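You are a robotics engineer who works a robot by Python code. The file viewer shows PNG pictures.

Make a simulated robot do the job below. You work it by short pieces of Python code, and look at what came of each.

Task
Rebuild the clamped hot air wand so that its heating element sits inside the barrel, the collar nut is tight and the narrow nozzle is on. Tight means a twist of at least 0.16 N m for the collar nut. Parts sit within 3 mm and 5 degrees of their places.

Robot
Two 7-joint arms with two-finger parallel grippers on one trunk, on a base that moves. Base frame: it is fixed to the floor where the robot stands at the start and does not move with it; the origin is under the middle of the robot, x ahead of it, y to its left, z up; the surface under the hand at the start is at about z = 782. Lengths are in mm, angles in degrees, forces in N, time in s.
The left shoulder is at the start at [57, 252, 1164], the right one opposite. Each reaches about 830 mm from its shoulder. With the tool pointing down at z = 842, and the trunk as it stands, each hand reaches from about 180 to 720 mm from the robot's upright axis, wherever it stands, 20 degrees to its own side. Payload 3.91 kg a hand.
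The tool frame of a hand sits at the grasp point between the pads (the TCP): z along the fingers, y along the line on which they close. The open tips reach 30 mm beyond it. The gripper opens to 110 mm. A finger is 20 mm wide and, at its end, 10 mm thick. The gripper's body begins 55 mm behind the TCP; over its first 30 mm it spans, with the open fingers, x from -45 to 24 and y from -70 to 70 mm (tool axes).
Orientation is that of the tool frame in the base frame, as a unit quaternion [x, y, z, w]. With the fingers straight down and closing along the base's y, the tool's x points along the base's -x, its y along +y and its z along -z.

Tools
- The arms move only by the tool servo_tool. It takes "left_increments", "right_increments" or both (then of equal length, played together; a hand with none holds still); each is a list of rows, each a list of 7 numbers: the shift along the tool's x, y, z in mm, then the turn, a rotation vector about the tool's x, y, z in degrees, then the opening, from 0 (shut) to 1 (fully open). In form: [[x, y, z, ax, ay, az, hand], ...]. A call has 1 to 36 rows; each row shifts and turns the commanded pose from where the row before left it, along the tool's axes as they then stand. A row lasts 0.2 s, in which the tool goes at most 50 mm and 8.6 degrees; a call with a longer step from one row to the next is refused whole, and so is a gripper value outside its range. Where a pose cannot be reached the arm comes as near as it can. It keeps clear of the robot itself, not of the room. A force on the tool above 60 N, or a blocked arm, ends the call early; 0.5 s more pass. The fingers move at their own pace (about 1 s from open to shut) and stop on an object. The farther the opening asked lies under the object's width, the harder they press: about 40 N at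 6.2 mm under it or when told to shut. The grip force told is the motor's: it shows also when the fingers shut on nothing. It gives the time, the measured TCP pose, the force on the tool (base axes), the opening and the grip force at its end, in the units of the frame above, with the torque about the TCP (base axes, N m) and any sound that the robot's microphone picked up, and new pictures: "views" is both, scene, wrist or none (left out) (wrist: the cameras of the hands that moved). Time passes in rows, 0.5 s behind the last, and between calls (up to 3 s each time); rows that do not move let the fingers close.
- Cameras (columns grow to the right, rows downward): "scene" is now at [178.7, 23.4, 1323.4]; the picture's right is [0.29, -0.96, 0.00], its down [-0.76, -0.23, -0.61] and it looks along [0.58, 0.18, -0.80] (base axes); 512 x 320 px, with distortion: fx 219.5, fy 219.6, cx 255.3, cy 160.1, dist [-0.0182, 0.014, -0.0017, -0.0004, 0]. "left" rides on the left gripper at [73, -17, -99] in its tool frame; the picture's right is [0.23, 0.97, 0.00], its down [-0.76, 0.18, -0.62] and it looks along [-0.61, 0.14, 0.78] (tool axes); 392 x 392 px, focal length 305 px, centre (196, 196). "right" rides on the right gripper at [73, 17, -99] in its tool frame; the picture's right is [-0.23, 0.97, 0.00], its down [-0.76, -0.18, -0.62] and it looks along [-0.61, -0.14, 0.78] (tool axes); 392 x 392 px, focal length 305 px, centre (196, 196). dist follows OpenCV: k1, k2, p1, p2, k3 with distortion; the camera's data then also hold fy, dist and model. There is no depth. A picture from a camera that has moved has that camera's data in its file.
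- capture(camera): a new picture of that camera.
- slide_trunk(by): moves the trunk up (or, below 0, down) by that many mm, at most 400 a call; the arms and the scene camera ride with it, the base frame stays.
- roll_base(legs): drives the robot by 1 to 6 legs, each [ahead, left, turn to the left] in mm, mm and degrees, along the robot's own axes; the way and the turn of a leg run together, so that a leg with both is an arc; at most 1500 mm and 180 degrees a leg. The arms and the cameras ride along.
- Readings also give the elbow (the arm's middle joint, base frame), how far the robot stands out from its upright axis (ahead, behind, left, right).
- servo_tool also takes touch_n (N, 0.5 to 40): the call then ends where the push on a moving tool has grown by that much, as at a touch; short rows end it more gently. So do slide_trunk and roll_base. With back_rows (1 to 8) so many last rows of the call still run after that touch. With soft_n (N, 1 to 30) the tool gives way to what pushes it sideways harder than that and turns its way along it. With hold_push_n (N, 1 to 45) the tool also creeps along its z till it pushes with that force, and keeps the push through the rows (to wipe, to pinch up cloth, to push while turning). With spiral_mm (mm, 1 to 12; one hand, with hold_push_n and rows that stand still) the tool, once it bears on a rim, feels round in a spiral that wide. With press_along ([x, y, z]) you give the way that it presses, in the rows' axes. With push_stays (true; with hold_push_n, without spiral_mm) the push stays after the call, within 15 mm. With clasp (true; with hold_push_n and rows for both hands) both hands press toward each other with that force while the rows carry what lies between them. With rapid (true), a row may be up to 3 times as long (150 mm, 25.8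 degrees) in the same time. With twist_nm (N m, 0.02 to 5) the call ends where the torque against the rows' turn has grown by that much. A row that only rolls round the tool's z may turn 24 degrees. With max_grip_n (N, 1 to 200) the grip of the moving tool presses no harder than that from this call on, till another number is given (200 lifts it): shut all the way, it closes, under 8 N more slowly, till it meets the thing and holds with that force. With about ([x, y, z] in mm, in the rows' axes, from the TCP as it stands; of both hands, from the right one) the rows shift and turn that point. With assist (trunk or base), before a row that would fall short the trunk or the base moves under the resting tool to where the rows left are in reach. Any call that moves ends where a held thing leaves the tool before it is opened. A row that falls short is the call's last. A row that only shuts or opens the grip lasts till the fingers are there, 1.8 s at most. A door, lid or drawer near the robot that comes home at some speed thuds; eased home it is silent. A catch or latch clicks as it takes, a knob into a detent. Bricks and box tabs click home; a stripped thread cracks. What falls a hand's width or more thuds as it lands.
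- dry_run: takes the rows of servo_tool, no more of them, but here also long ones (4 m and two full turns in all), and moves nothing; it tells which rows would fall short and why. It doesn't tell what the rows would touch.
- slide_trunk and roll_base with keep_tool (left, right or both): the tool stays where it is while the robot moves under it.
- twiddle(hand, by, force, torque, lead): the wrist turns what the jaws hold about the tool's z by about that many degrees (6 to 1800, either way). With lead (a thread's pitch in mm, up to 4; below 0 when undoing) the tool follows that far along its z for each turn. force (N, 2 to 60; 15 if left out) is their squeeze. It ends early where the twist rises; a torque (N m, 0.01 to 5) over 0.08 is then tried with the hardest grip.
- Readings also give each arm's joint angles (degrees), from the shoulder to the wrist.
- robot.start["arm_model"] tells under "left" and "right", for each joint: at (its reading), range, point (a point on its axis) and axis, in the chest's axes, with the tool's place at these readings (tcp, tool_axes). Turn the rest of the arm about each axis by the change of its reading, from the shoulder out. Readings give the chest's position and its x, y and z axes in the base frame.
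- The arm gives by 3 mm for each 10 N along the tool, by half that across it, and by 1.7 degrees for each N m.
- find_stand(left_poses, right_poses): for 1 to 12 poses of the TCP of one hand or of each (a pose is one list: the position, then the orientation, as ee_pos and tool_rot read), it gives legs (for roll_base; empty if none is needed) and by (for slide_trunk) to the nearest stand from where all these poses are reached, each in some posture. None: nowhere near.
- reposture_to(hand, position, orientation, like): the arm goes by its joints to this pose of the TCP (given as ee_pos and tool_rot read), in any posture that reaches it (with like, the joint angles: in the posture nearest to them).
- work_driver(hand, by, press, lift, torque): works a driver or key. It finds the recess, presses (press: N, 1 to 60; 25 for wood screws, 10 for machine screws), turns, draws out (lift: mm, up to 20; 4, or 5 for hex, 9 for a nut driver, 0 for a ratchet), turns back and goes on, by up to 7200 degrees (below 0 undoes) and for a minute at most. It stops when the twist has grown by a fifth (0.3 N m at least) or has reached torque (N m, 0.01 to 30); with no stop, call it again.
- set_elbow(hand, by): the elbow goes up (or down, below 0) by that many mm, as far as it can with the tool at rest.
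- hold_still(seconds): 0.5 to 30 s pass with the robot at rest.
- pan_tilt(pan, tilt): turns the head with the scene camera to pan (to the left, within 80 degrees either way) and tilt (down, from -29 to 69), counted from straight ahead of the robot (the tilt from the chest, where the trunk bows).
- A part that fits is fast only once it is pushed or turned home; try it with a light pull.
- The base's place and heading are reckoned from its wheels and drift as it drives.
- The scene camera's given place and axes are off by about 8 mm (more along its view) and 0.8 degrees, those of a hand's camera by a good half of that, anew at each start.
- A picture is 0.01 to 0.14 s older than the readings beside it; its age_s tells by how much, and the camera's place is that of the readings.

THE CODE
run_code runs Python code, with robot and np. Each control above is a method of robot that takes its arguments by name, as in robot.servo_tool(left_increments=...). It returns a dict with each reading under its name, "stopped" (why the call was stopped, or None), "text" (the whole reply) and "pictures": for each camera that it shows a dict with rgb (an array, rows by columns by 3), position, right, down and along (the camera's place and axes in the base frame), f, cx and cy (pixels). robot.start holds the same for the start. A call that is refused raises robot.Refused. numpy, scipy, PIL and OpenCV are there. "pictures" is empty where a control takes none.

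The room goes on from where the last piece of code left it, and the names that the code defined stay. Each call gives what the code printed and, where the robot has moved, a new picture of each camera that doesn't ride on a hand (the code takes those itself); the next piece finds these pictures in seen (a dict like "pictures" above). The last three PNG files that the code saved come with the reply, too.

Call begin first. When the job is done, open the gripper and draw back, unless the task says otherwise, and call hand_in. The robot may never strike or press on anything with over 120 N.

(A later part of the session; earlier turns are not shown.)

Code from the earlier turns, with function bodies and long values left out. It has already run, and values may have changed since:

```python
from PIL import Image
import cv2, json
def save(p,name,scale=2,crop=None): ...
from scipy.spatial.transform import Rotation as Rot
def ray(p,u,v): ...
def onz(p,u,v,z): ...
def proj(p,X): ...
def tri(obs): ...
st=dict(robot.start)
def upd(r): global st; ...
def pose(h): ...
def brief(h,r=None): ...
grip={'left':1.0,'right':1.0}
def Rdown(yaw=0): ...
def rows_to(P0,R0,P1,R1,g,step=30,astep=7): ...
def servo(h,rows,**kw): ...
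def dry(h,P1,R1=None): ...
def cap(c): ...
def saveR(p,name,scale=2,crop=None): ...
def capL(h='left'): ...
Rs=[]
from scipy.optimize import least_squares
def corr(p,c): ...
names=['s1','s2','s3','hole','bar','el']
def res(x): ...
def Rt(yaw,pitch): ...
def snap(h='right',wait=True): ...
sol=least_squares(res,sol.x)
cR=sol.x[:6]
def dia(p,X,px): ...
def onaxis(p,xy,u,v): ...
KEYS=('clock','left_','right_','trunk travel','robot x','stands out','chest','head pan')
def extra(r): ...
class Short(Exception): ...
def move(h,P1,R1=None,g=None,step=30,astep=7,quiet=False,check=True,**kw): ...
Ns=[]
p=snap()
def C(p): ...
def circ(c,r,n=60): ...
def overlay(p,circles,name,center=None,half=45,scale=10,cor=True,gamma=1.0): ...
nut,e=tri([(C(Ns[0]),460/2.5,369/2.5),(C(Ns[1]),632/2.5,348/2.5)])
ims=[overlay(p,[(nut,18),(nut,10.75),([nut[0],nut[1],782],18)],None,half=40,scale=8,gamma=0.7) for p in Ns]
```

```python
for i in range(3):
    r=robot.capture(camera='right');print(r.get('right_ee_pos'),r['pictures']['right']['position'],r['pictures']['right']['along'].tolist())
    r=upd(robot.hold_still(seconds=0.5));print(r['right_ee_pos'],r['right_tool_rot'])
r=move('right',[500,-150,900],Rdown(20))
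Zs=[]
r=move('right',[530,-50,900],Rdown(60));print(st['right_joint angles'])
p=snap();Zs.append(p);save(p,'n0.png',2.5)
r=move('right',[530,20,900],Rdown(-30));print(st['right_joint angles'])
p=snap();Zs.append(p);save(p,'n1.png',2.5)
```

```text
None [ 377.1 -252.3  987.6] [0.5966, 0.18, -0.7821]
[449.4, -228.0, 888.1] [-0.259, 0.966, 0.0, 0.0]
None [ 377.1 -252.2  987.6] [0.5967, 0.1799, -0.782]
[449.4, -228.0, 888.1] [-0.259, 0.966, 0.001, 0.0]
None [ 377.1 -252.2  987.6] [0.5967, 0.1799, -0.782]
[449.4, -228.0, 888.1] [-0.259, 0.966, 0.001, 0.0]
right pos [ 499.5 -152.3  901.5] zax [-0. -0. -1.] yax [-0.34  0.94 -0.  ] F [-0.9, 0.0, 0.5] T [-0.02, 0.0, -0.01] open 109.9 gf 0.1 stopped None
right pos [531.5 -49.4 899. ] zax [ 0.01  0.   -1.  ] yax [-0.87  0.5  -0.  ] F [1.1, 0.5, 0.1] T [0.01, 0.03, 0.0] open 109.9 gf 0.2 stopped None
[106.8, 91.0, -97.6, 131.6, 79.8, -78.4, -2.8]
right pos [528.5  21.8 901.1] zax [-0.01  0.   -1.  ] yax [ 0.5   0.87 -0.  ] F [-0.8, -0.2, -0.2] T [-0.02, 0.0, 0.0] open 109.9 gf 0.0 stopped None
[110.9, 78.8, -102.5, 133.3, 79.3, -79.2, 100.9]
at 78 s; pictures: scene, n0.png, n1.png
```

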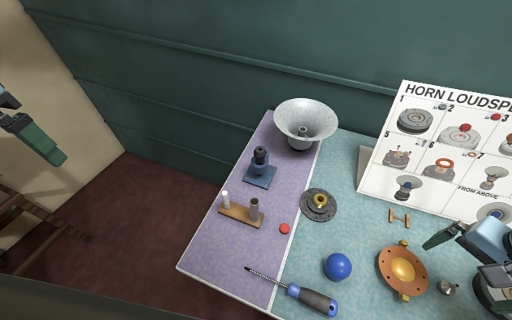

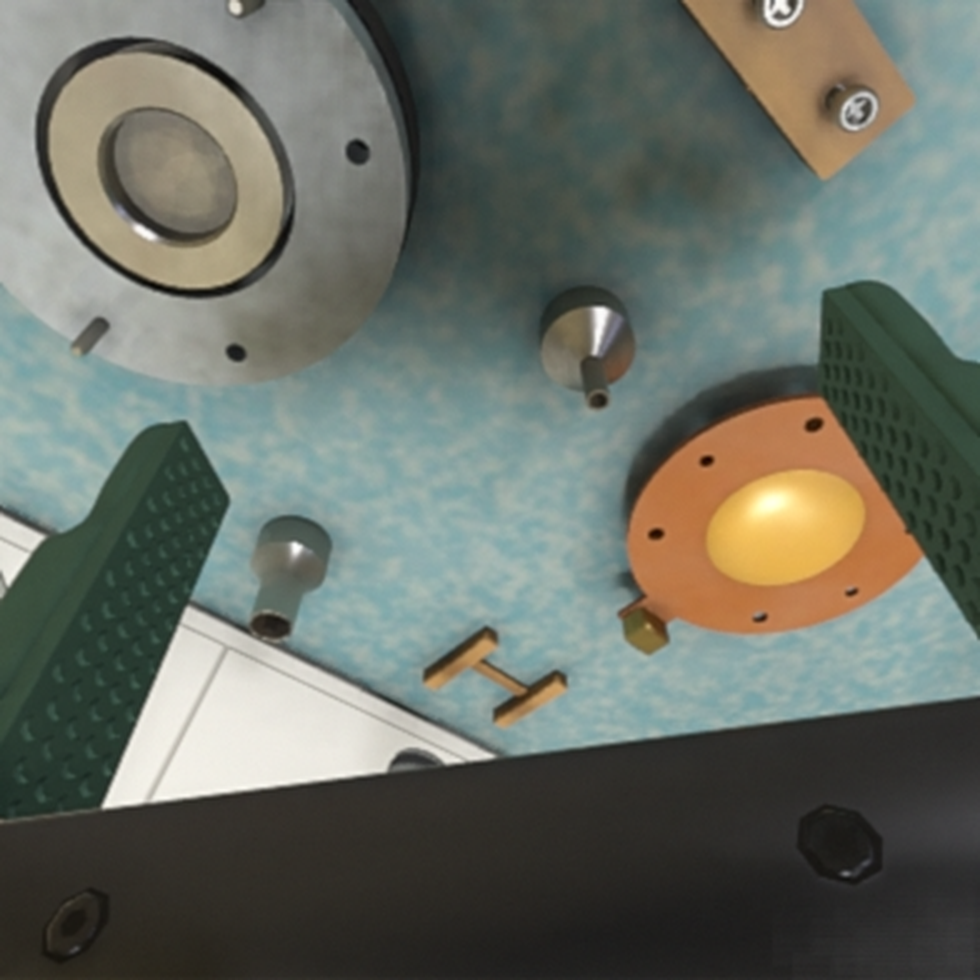

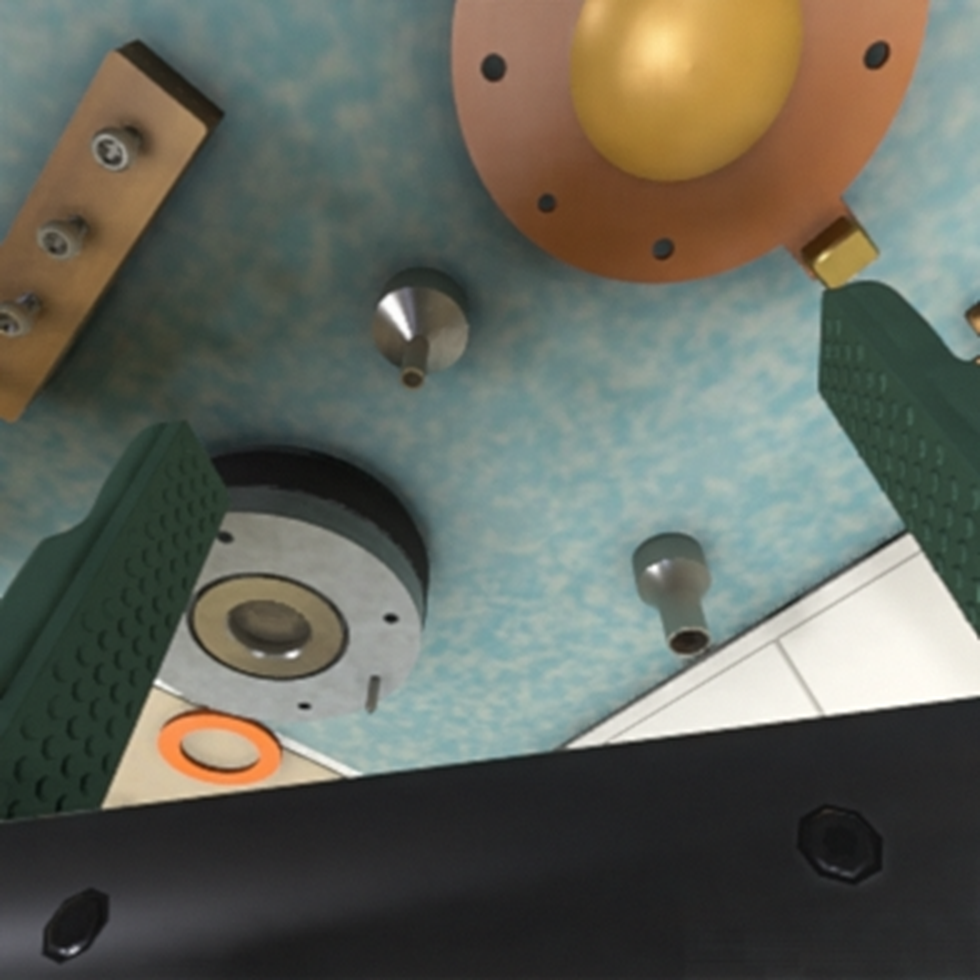

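```python
noz,e=tri([(C(Zs[0]),598/2.5,400/2.5),(C(Zs[1]),413/2.5,378/2.5)]);print(noz,e)
print('dia',dia(Zs[0],np.r_[noz[:2],792],95),'tip',dia(Zs[0],noz,23))
nz2,e=tri([(C(Zs[0]),270/2.5,626/2.5),(C(Zs[1]),688/2.5,641/2.5)]);print(nz2,e,dia(Zs[0],nz2,43))
ims=[overlay(p,[([noz[0],noz[1],795],12.7),(noz,2.7),([noz[0],noz[1],782],12.7)],None,half=40,scale=8,gamma=0.7) for p in Zs]
Image.fromarray(np.hstack(ims)).save('o.png')
# mount from tool readings
Mt=np.mean([p['R'].as_matrix().T@np.stack([p['right'],p['down'],p['along']],1) for p in Rs+Ns+Zs],0);Mt=Rot.from_matrix(Mt).as_matrix()
def fromtool(p,w):
    q=dict(p);M=p['R'].as_matrix()@Mt
    Mc=np.stack([p['right'],p['down'],p['along']],1)
    q['position']=w*(p['P']+p['R'].apply([73,17,-99]))+(1-w)*p['position']
    q['right'],q['down'],q['along']=Rot.from_matrix(w*M+(1-w)*Mc).as_matrix().T
    return q
Rs0=list(Rs)
for w in (0,0.5,1):
    Rs=[fromtool(p,w) for p in Rs0]
    s=least_squares(res,sol.x);print(w,np.std(s.fun),s.x[:6],s.x[15:])
Rs=Rs0
```

```text
[529.94 -10.21 821.54] [0.5, 0.5]
dia 26.862195449313138 tip 5.80790423431654
[659.48 -14.44 821.72] [0.71, 0.71] 13.840488079208319
0 0.7065264721954496 [-0.87 -3.04 11.58  0.25  0.34 -0.39] [616.1  472.72 902.09 488.31 424.78 878.99 482.79 501.34 866.4 ]
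0.5 0.502381237209908 [-1.51 -2.59 11.93  0.28  0.22 -0.2 ] [615.99 472.4  902.83 488.7  425.28 880.05 483.57 501.41 867.45]
1 0.6374964823851141 [-2.12 -2.15 12.14  0.33  0.1  -0.01] [615.91 472.09 903.59 489.08 425.77 881.12 484.32 501.5  868.49]
at 78 s; pictures: o.png
```

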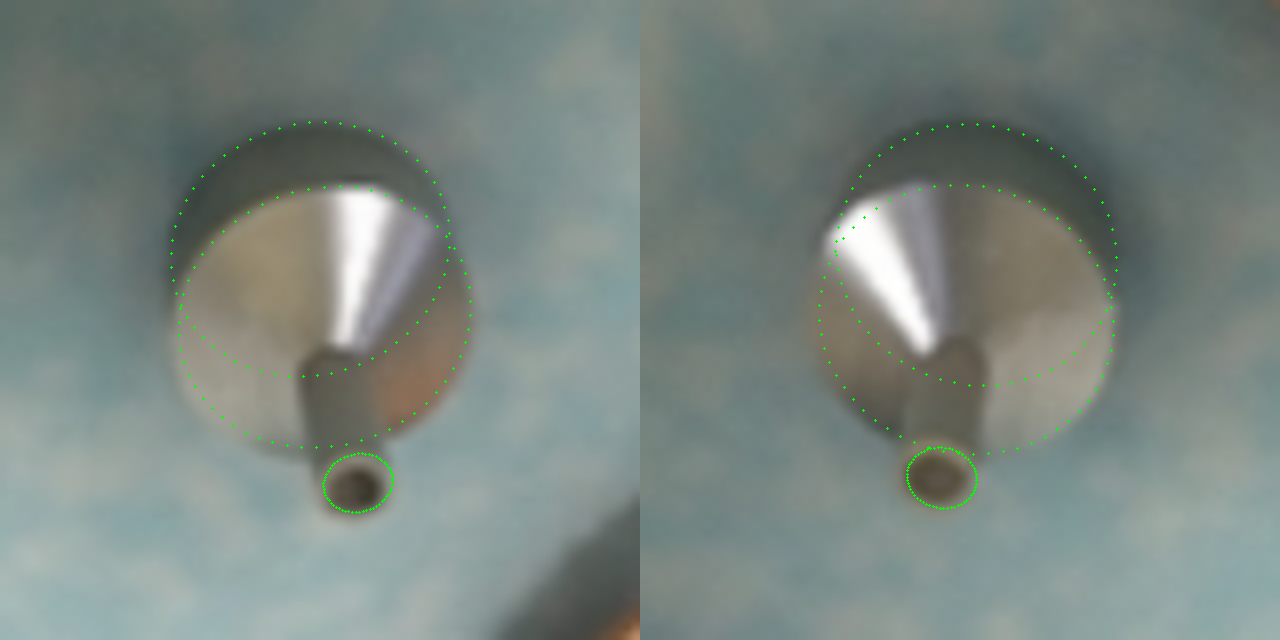

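```python
Rs=[fromtool(p,0.5) for p in Rs0]
sol=least_squares(res,sol.x);cR=sol.x[:6];PT={n:sol.x[6+3*k:9+3*k] for k,n in enumerate(names)};print(PT)
def C(p): return corr(fromtool(p,0.5),cR)
nut,e=tri([(C(Ns[0]),460/2.5,369/2.5),(C(Ns[1]),632/2.5,348/2.5)]);print(nut,e)
noz,e=tri([(C(Zs[0]),598/2.5,400/2.5),(C(Zs[1]),413/2.5,378/2.5)]);print(noz,e)
def best(h='right'):
    p=capL(h);Mc=np.stack([p['right'],p['down'],p['along']],1)
    Rc=Rot.from_matrix(Mc@Mt.T);R=Rot.from_matrix((Rc.as_matrix()+p['R'].as_matrix())/2)
    Pc=p['position']-R.apply([73,17,-99])
    return (Pc+p['P'])/2,R
cmd={'right':best(),'left':pose('left')}
def go(h,P1,R1=None,g=None,step=30,astep=7,quiet=False,check=True,tail=0,**kw):
    P0,R0=cmd[h];P1=np.array(P1,float)
    if R1 is None:R1=R0
    if g is None:g=grip[h]
    rows=rows_to(P0,R0,P1,R1,g,step,astep)+[[0,0,0,0,0,0,float(g)]]*tail
    if check and len(rows)<=36 and (np.linalg.norm(P1-P0)>25 or (R0.inv()*R1).magnitude()>0.2):
        t=robot.dry_run(**{h+'_increments':rows})['text']
        if 'every row is in reach' not in t: raise Short(t)
    while rows:
        r=servo(h,rows[:36],**kw);rows=rows[36:]
        if r['stopped']:break
    P,R=pose(h)
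    if r['stopped'] or np.linalg.norm(P-P1)>5:
        extra(r);cmd[h]=(P,R)
    else: cmd[h]=(P1,R1)
    if not quiet: print(h,P,'err',P-P1,'rot',np.round((R*R1.inv()).as_rotvec(degrees=True),1),'F',st[h+'_contact_force'],'T',st[h+'_wrist_torque'],'open',st[h+'_opening'],'gf',st[h+'_gripper_force'],'stop',r['stopped'])
    return r
r=go('right',[545,60,960],Rdown(10))
r=go('right',[530,250,980],Rdown(40))
r=go('right',[490,450,980],Rdown(60))
el=PT['el']
r=go('right',[el[0],el[1],950],Rdown(75),g=0.4)
for i in range(5):
    r=go('right',[el[0],el[1],945-5*i]); print('    best',best()[0]-cmd['right'][0])
p=snap();save(p,'a.png',2.5)
```

```text
{'s1': array([594.  , 440.59, 791.58]), 's2': array([589.92, 500.75, 791.56]), 's3': array([652.16, 444.68, 791.62]), 'hole': array([615.99, 472.4 , 902.83]), 'bar': array([488.7 , 425.28, 880.05]), 'el': array([483.57, 501.41, 867.45])}
[ 458.35 -189.26  796.45] [0.51, 0.51]
[531.3  -10.01 820.3 ] [0.51, 0.51]
right [545.4  58.6 960.7] err [ 0.4 -1.4  0.7] rot [-0.2 -0.1  0.2] F [0.4, 0.4, -0.2] T [0.01, 0.01, 0.0] open 109.9 gf 0.2 stop None
right [530.  249.4 980.8] err [ 0.  -0.6  0.8] rot [-0.6 -0.1  0.2] F [-0.6, -0.3, 0.1] T [0.0, -0.05, -0.05] open 109.9 gf 0.1 stop None
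right [490.4 449.5 979.4] err [ 0.4 -0.5 -0.6] rot [-0.3  0.1  0.2] F [-0.5, 0.3, 0.4] T [0.05, -0.01, 0.01] open 109.9 gf 0.1 stop None
right [483.5 501.6 949. ] err [-0.07  0.19 -1.  ] rot [-0.3 -0.2  0.3] F [-0.3, -0.2, 0.3] T [-0.01, -0.02, -0.02] open 44.3 gf 0.1 stop None
right [484.3 502.  943.7] err [ 0.73  0.59 -1.3 ] rot [-0.4 -0.3  0.2] F [1.0, 0.7, -0.4] T [0.02, 0.03, 0.02] open 44.3 gf 0.1 stop None
    best [ 0.39  0.33 -1.37]
right [483.7 501.4 938.2] err [ 0.13 -0.01 -1.8 ] rot [-0.4 -0.4  0. ] F [0.7, -0.4, -0.8] T [0.0, 0.02, -0.01] open 44.3 gf 0.0 stop None
    best [-0.47 -0.54 -0.87]
right [485.4 501.  935.3] err [ 1.83 -0.41  0.3 ] rot [-0.3 -0.4  0. ] F [-0.1, -0.6, -0.6] T [0.01, -0.01, -0.01] open 44.3 gf 0.1 stop None
    best [ 0.53 -0.41  0.4 ]
right [484.  501.4 929.7] err [ 0.43 -0.01 -0.3 ] rot [-0.3 -0.2  0.1] F [0.6, 0.5, 0.0] T [-0.02, 0.01, 0.03] open 44.3 gf 0.1 stop None
    best [-0.11 -0.5  -0.44]
right [485.  502.  923.7] err [ 1.43  0.59 -1.3 ] rot [-0.3 -0.2  0.1] F [0.2, 0.0, -0.4] T [0.01, -0.01, 0.03] open 44.3 gf 0.1 stop None
    best [ 1.22  0.02 -1.3 ]
at 89 s; pictures: scene, a.png
```

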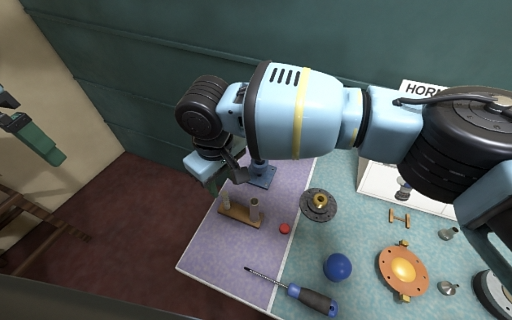

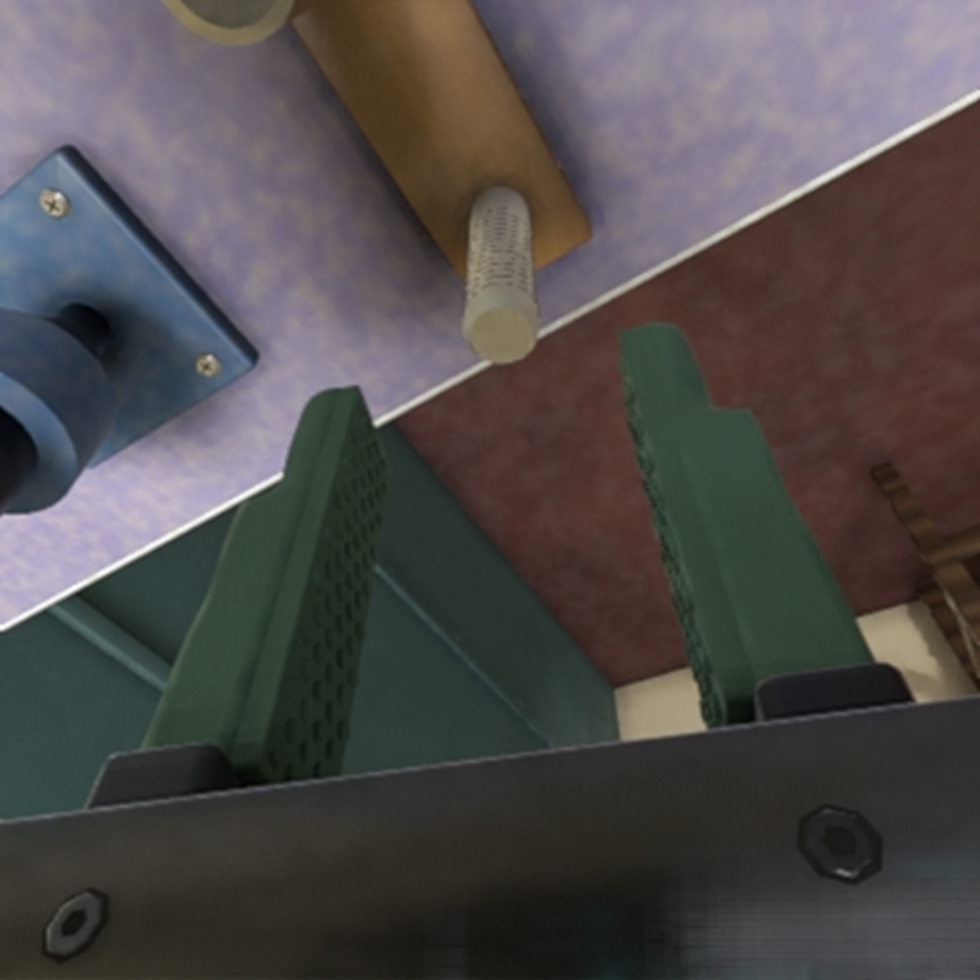

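```python
def rebias(h,dp,drot):
    P,R=cmd[h];cmd[h]=(P+np.array(dp,float),Rot.from_rotvec(drot,degrees=True)*R)
rebias('right',[0.4,0,-0.7],[-0.35,-0.25,0.1])
def toolcam(c=None):
    c=cR if c is None else c
    M=Mt@Rot.from_rotvec(np.radians(c[3:6])).as_matrix()
    return dict(position=np.array([73,17,-99.])+c[:3],right=M[:,0],down=M[:,1],along=M[:,2],f=305.,cx=196.,cy=196.)
TC=toolcam()
for s in (1,-1):
    for x in (10,-10): print(s,x,proj(TC,[x,s*22.15,30])[0]*2.5, proj(TC,[x,s*55,30])[0]*2.5)
print(proj(C(p),el)*2.5)
o,d=ray(TC,503/2.5,336/2.5);zt=cmd['right'][0][2]-el[2];print(o+d*(zt-o[2])/d[2])
```

```text
1 10 [615.84 329.87] [818.22 288.53]
1 -10 [629.19 426.98] [813.97 392.55]
-1 10 [364.47 381.21] [192.31 416.38]
-1 -10 [398.06 470.04] [238.71 499.73]
[[505.02 335.49]]
[-0.28  0.93 56.85]
at 89 s; pictures: none, as the robot has not moved
```

```python
r=go('right',[el[0]-0.5,el[1]+0.1,890],Rdown(75),step=15)
r=go('right',[el[0]-0.5,el[1]+0.1,860],step=10,touch_n=4)
p=snap();save(p,'a.png',2.5)
def shut(h,n,g=0.0):
    r=servo(h,[[0,0,0,0,0,0,g]]*4,max_grip_n=n);brief(h);extra(r);return r
r=shut('right',25)
p=snap();save(p,'b.png',2.5)
```

```text
right [483.2 501.8 889.8] err [ 0.13  0.29 -0.2 ] rot [ 0.1 -0.2  0. ] F [-0.3, -0.1, -0.2] T [0.0, -0.04, 0.0] open 44.3 gf 0.1 stop None
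right [484.1 500.  859.1] err [ 1.03 -1.51 -0.9 ] rot [ 0.2 -0.1  0. ] F [-0.2, 0.1, -0.3] T [-0.01, -0.01, 0.02] open 44.3 gf 0.1 stop None
right pos [484.1 500.  859.1] zax [-0.  0. -1.] yax [-0.97  0.26  0.  ] F [-0.2, 1.0, 0.8] T [-0.02, -0.02, 0.02] open 14.8 gf 22.4 stopped None
   | right joints allow a turn about the tool's z of: [150.0, -190.0]
at 94 s; pictures: scene, a.png, b.png
```

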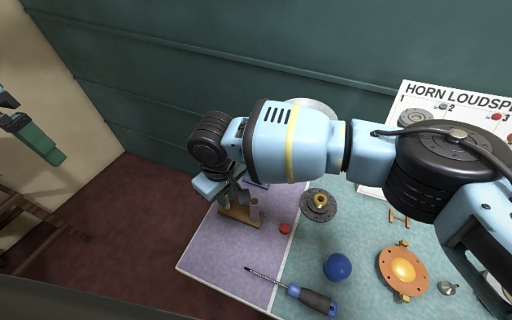

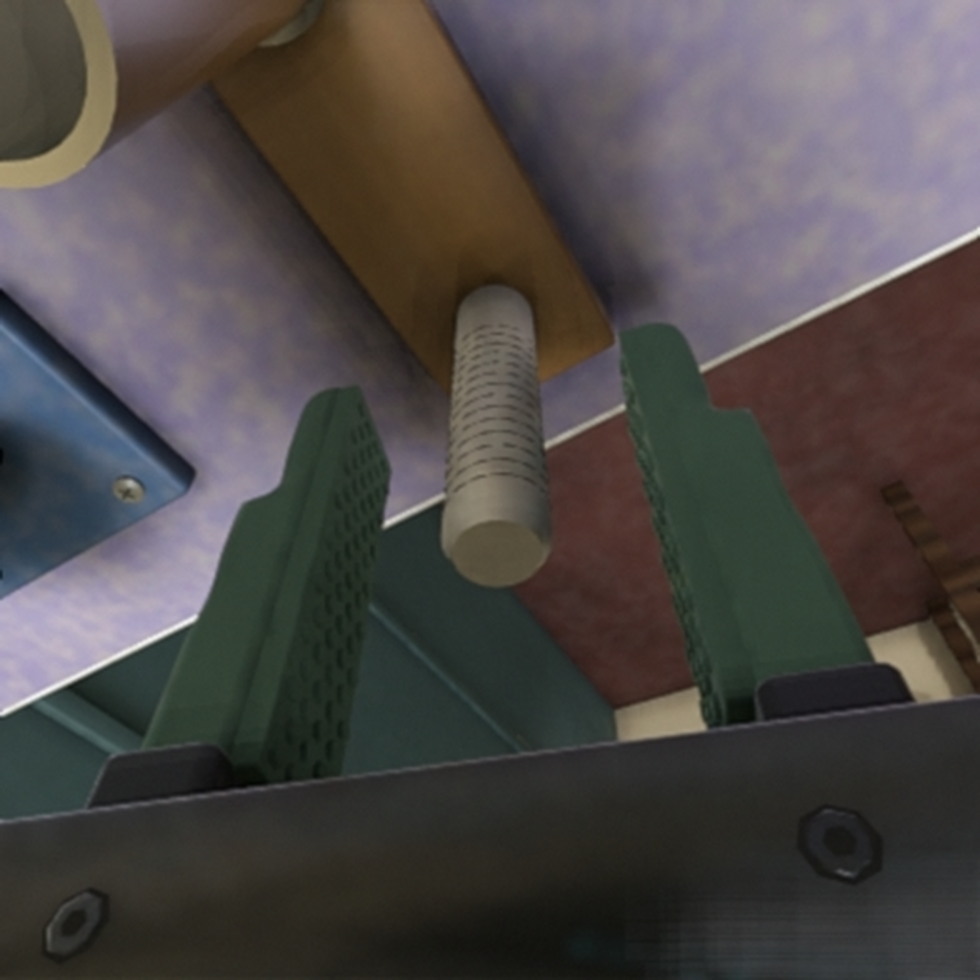

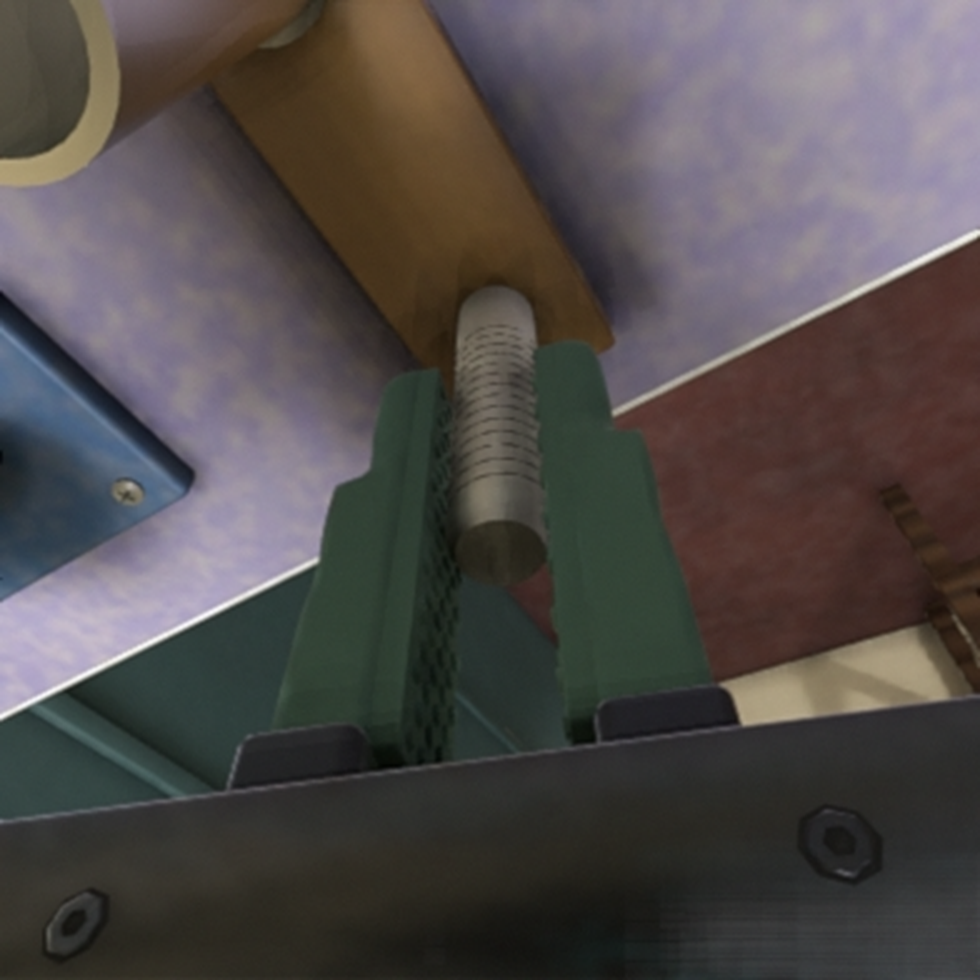

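```python
Eg=cmd['right'][0].copy()
r=go('right',Eg+[0,0,8],step=2,touch_n=8,tail=3)
r=go('right',Eg+[0,0,40],step=6,touch_n=8,tail=3)
p=snap();save(p,'a.png',2.5)
```

```text
right [483.1 502.1 867.4] err [ 0.03  0.59 -0.6 ] rot [0.  0.2 0.2] F [-0.7, -0.7, -0.9] T [-0.02, 0.02, 0.02] open 14.8 gf 22.9 stop None
right [483.8 501.  898.9] err [ 0.73 -0.51 -1.1 ] rot [0.  0.2 0.2] F [-0.2, 0.5, 0.0] T [0.01, 0.02, 0.0] open 14.8 gf 22.7 stop None
at 98 s; pictures: scene, a.png
```

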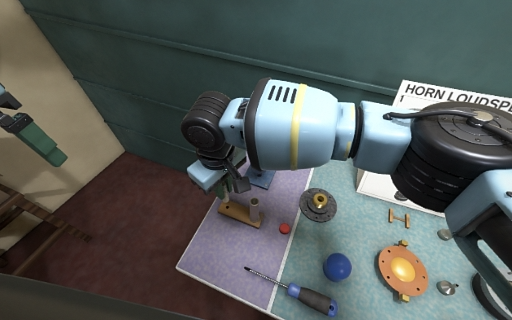

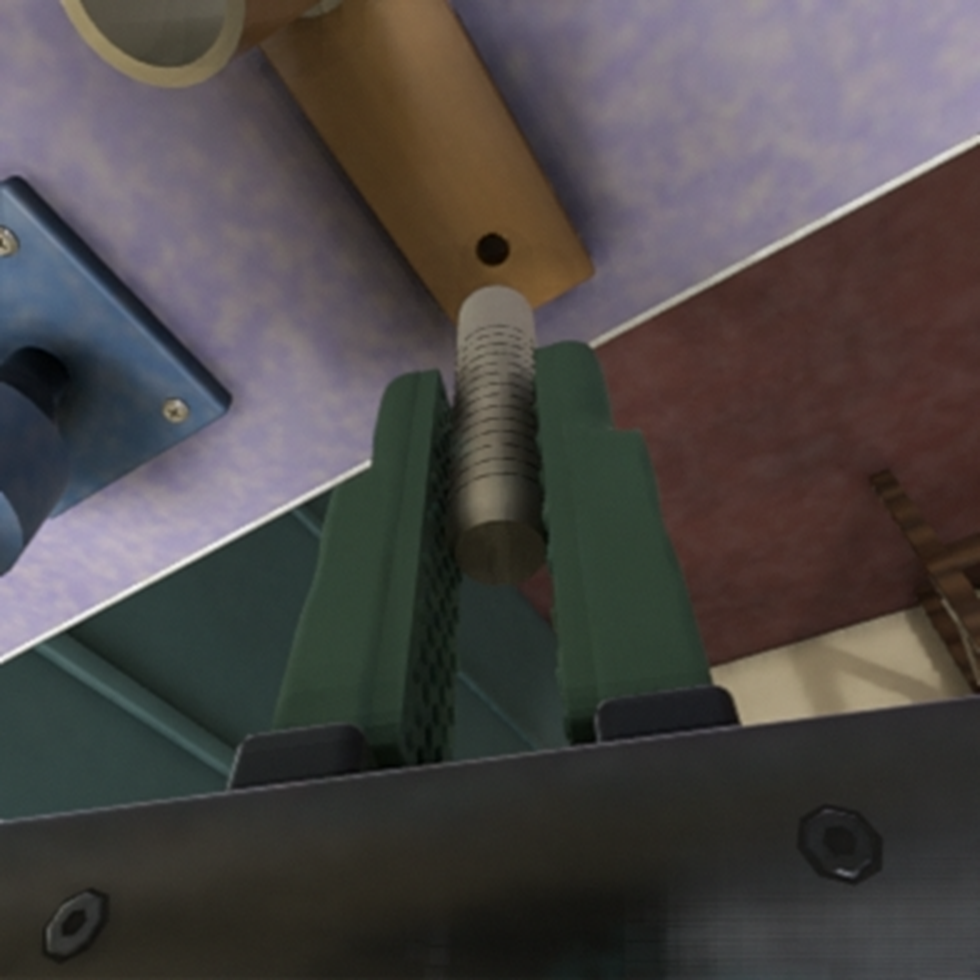

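```python
Pref=p
H=PT['hole']
r=go('right',[Eg[0],Eg[1],1030],step=25)
r=go('right',[H[0]-0.5,H[1]+0.1,1030],step=25)
r=go('right',[H[0]-0.5,H[1]+0.1,1011.8],step=10)
p=snap();save(p,'a.png',2.5)
cmd['left']=pose('left')
r=go('left',[480,720,1020],Rt(-40,15))
r=go('left',[570,620,960],Rt(-85,38));print(st['left_joint angles'],st['left_elbow'])
pl=snap('left');saveR(pl,'b.png',2.5)
```

```text
right [ 483.4  501.1 1029.3] err [ 0.33 -0.41 -0.7 ] rot [-0.   0.3  0.2] F [0.4, 0.6, -0.6] T [0.0, 0.01, 0.0] open 14.8 gf 22.4 stop None
right [ 616.8  471.  1031.1] err [ 1.31 -1.5   1.1 ] rot [0.  0.2 0.2] F [-0.3, 0.0, -0.9] T [0.01, 0.02, 0.01] open 14.8 gf 23.0 stop None
right [ 616.6  471.  1011.3] err [ 1.11 -1.5  -0.5 ] rot [0.  0.2 0.2] F [0.3, 0.2, -0.6] T [0.02, -0.01, 0.0] open 14.8 gf 22.2 stop None
left [ 479.8  719.  1019.6] err [-0.2 -1.  -0.4] rot [-0.4 -0.1  0.1] F [-0.2, 0.1, -0.1] T [-0.04, -0.02, -0.02] open 110.2 gf 0.1 stop None
left [569.5 618.6 961.1] err [-0.5 -1.4  1.1] rot [-0.3  0.  -0.1] F [0.2, -0.3, 0.6] T [0.02, 0.01, 0.01] open 110.2 gf 0.1 stop None
[-60.3, 132.2, 70.9, 82.6, 135.0, -65.1, -80.9] [267.1, 800.4, 1183.5]
at 108 s; pictures: scene, a.png, b.png
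```

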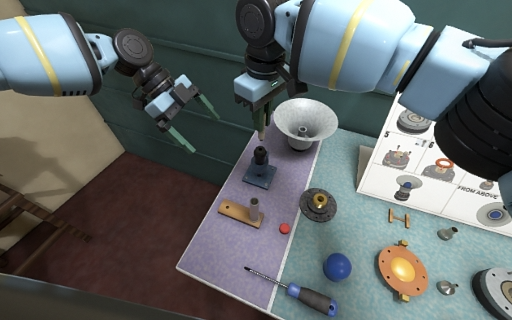

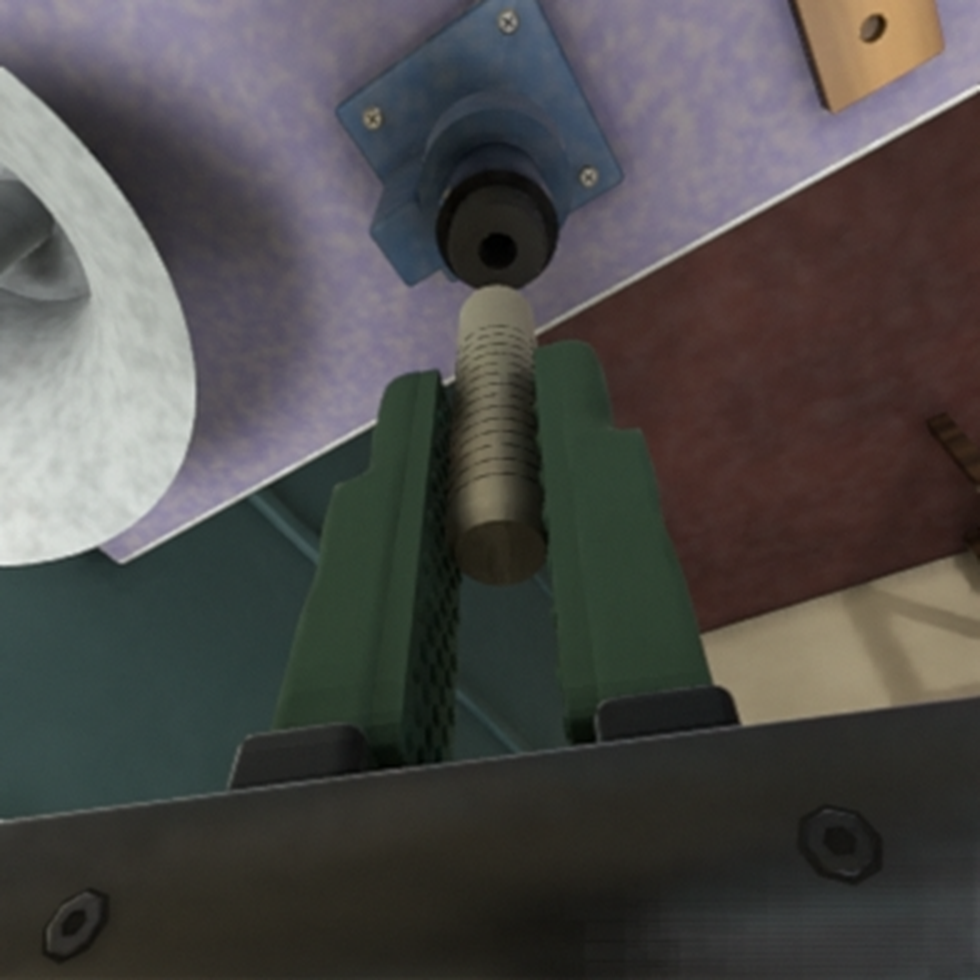

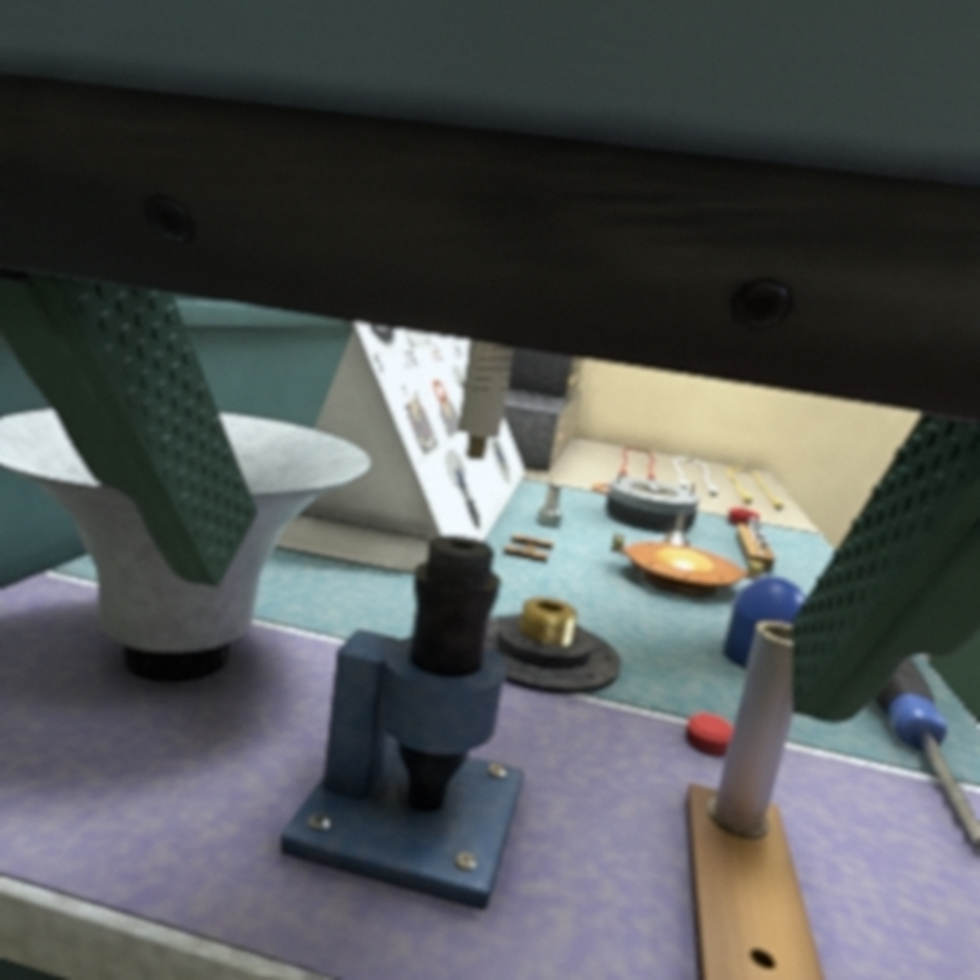

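```python
def tpt(u,v,z,s=2.5):
    o,d=ray(TC,u/s,v/s);return o+d*(z-o[2])/d[2]
a=tpt(492,249,109);b=tpt(497,251,109);print(a,b)
d=cmd['right'][1].apply(b-a);print(d)
Pe=cmd['right'][0]+d
r=go('right',[Pe[0],Pe[1],984],step=6,touch_n=4)
p=snap();save(p,'a.png',6,(140,70,260,190))
pl=snap('left');saveR(pl,'b.png',8,(150,120,260,230))
```

```text
[ -1.13  -1.45 109.  ] [ -1.95  -0.29 109.  ]
[-0.91  1.09  0.  ]
right [615.2 472.5 985. ] err [ 0.62 -1.09  1.  ] rot [0.  0.2 0.2] F [-0.3, 0.4, -0.5] T [-0.02, -0.03, 0.0] open 14.8 gf 22.8 stop None
at 111 s; pictures: scene, a.png, b.png
```

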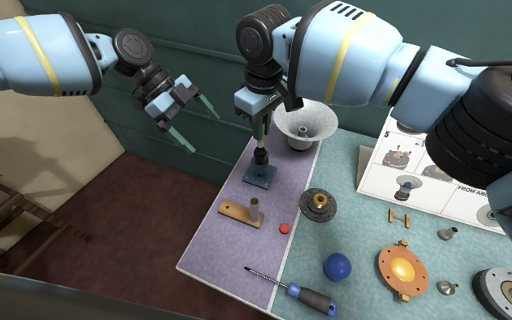

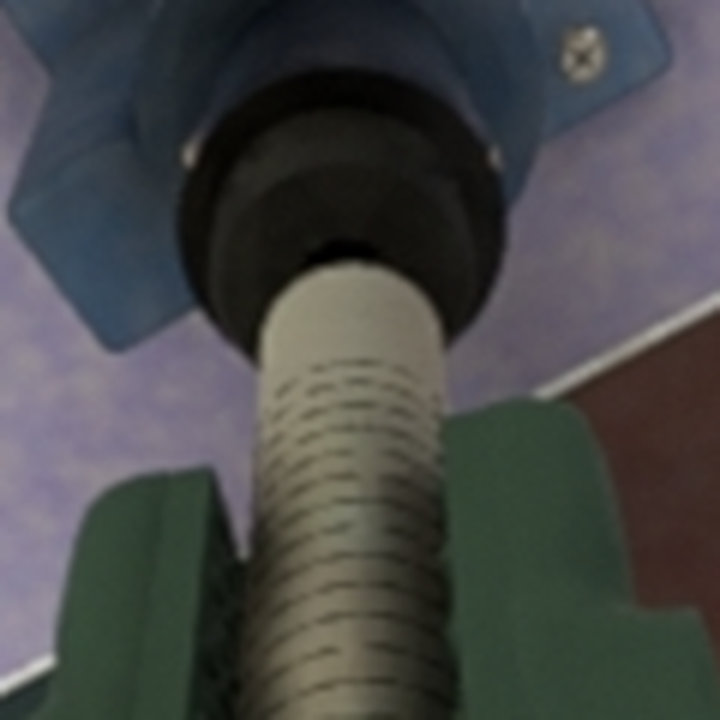

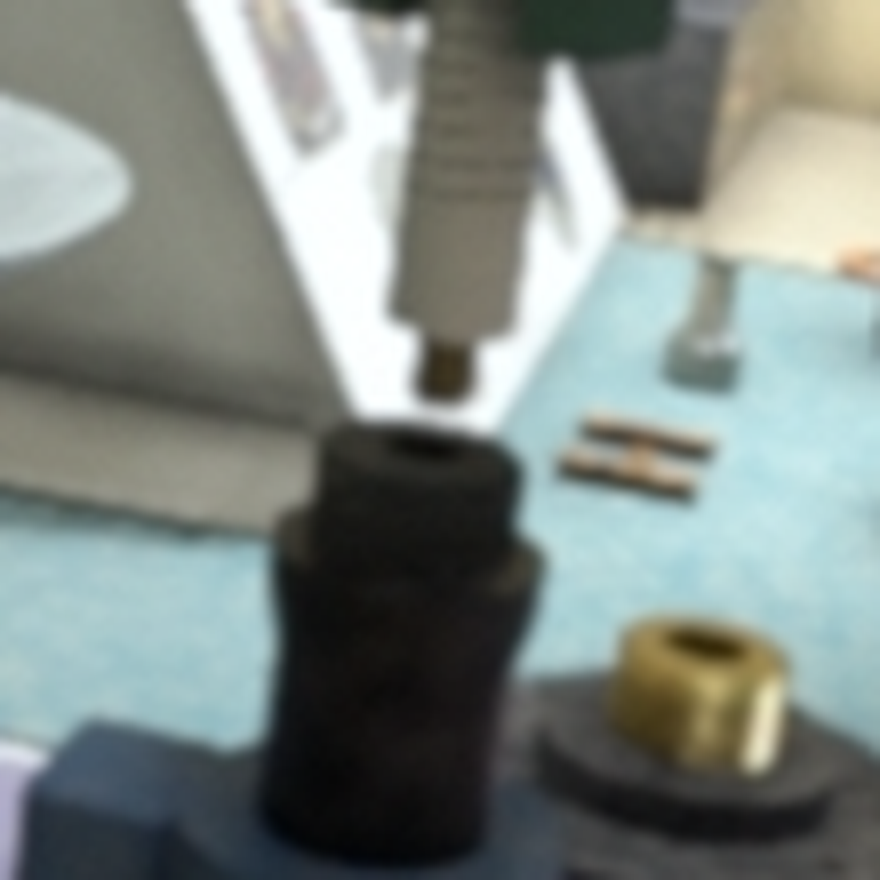

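```python
def tover(p,circles,name,box,scale=8,gamma=0.6):
    u0,v0,u1,v1=box
    rgb=(255*(p['rgb']/255.)**gamma).astype(np.uint8)
    im=np.array(Image.fromarray(rgb).crop(box).resize(((u1-u0)*scale,(v1-v0)*scale),Image.BICUBIC))
    for k,(c,rr) in enumerate(circles):
        uv=(proj(TC,circ(c,rr))-[u0,v0])*scale
        for a in uv: cv2.circle(im,(int(a[0]),int(a[1])),1,[(0,255,0),(255,0,0),(0,255,255),(255,255,0)][k%4],-1)
    Image.fromarray(im).save(name)
tover(p,[([-0.5,0,69],7.5),([-0.5,0,82],13),([-0.5,0,94],17)],'o.png',(155,70,245,160),10)
tover(Pref,[([-0.5,0,69],7.5),([-0.5,0,109],4)],'o2.png',(155,70,245,160),10)
```

```text
at 111 s; pictures: o.png, o2.png
```

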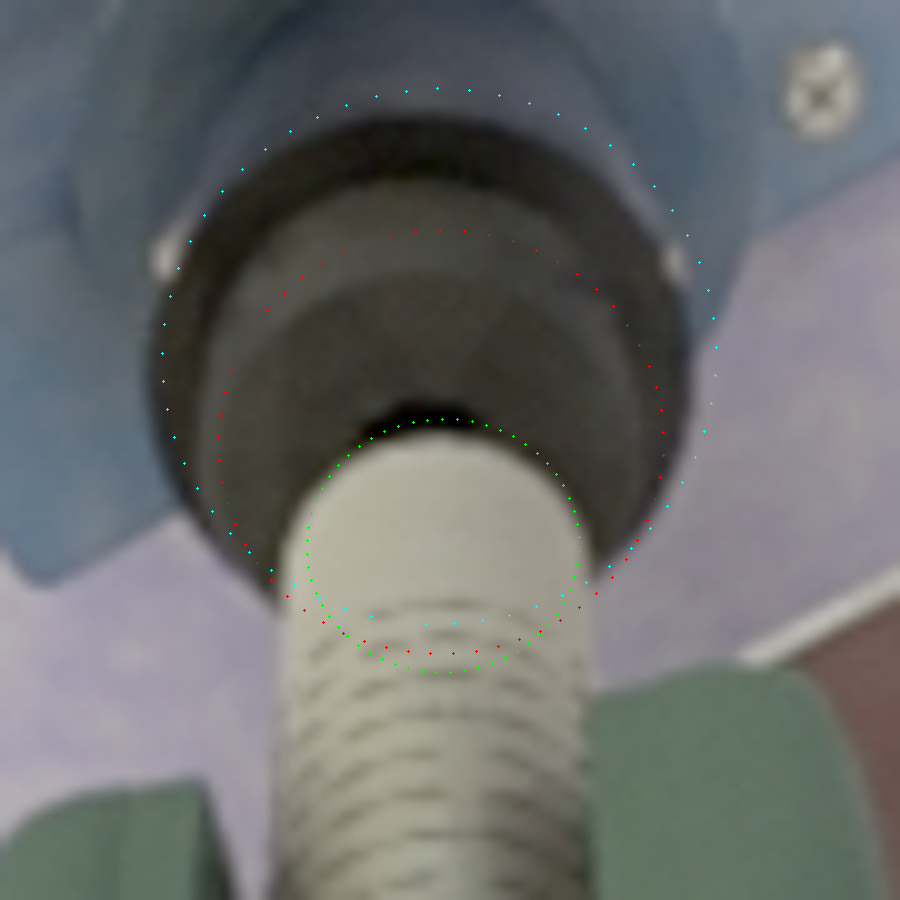

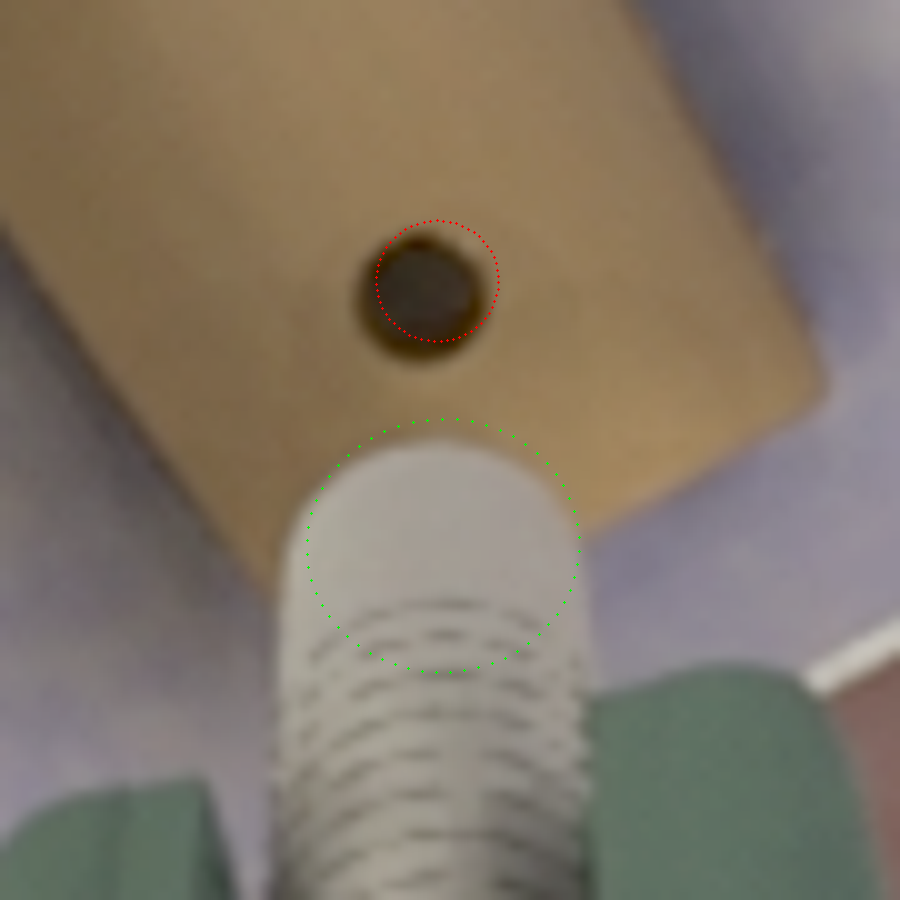

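```python
Pe=cmd['right'][0]+[1.1,-0.2,0]
r=go('right',Pe,tail=1)
r=go('right',[Pe[0],Pe[1],969],step=1.0,touch_n=5)
extra(r)
p=snap();save(p,'a.png',6,(140,70,260,190))
pl=snap('left');saveR(pl,'b.png',8,(150,120,260,230))
brief('right')
```

```text
right [616.1 473.2 984.1] err [ 0.42 -0.19  0.1 ] rot [0.  0.2 0.2] F [-0.4, 0.0, -1.0] T [0.0, -0.02, 0.0] open 14.8 gf 22.7 stop None
right [616.2 472.7 968.9] err [ 0.52 -0.69 -0.1 ] rot [0.  0.2 0.2] F [0.2, 0.2, 0.7] T [0.01, -0.01, 0.0] open 14.8 gf 22.4 stop None
   | right joints allow a turn about the tool's z of: [170.0, -170.0]
right pos [616.2 472.6 968.9] zax [-0.  0. -1.] yax [-0.97  0.26  0.  ] F [-0.5, -0.4, -0.5] T [-0.01, 0.03, 0.0] open 14.8 gf 22.3 stopped None
at 115 s; pictures: scene, a.png, b.png
```

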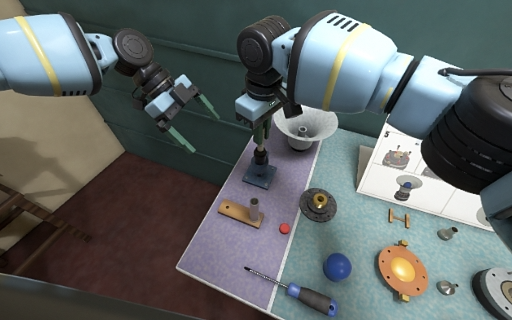

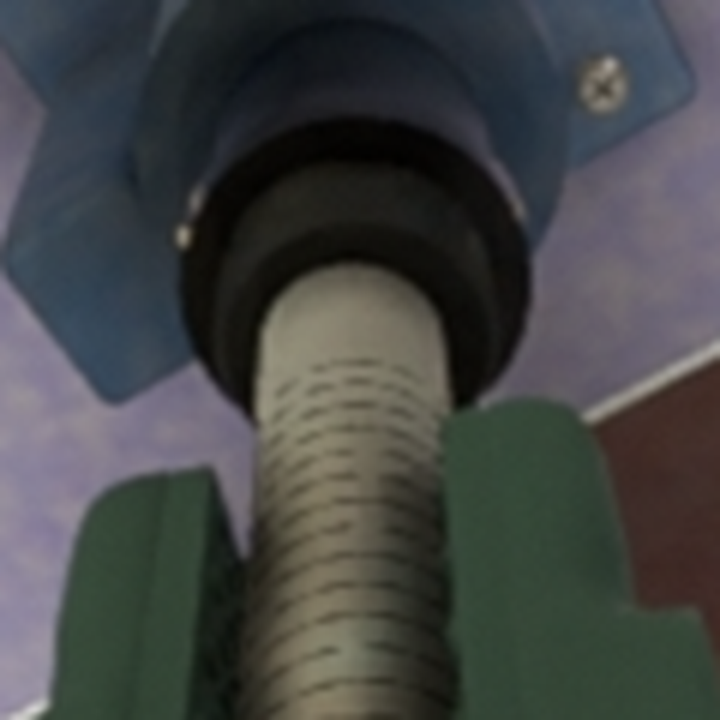

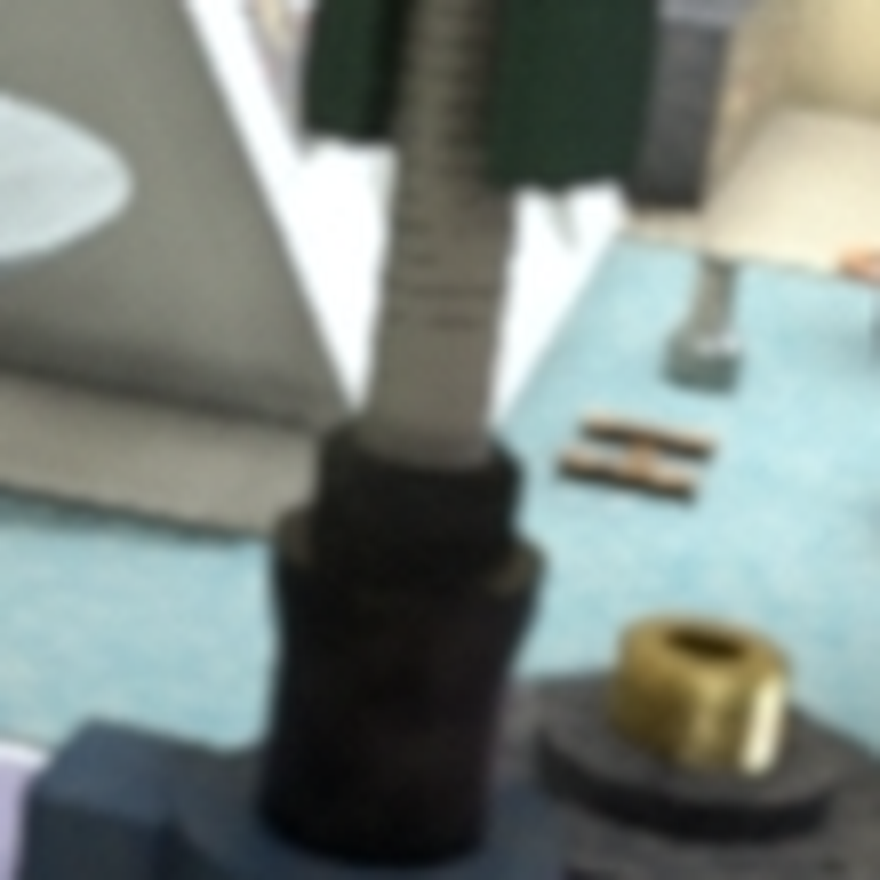

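```python
def probe(h,dz,n,fmax=10,ax=None):
    for i in range(n):
        r=go(h,cmd[h][0]+[0,0,dz],tail=2,quiet=True)
        F=np.array(st[h+'_contact_force'])
        print(np.round(cmd[h][0][2],1),pose(h)[0],F,st[h+'_wrist_torque'],[l for l in r['text'].split('\n') if not l.startswith(KEYS) and 'joints allow' not in l])
        if np.linalg.norm(F)>fmax or r['stopped']:break
probe('right',-1,8,10)
p=snap();save(p,'a.png',6,(140,70,260,190))
pl=snap('left');saveR(pl,'b.png',8,(150,120,260,230))
```

```text
968.0 [615.7 472.9 968.6] [0.1 0.4 1.6] [-0.01, -0.03, -0.01] ['heard: snap']
967.0 [615.7 473.  968.6] [-3.4 -1.3  4.7] [0.0, -0.02, 0.0] []
966.0 [615.7 473.  968.6] [-3.1 -1.4  4.1] [0.0, 0.03, -0.02] []
965.0 [615.7 473.  968.6] [-2.9 -0.8  9. ] [-0.03, 0.02, 0.0] []
964.0 [615.7 473.  968.6] [-2.4 -1.9 11.5] [-0.06, 0.01, -0.05] []
at 120 s; pictures: scene, a.png, b.png
```

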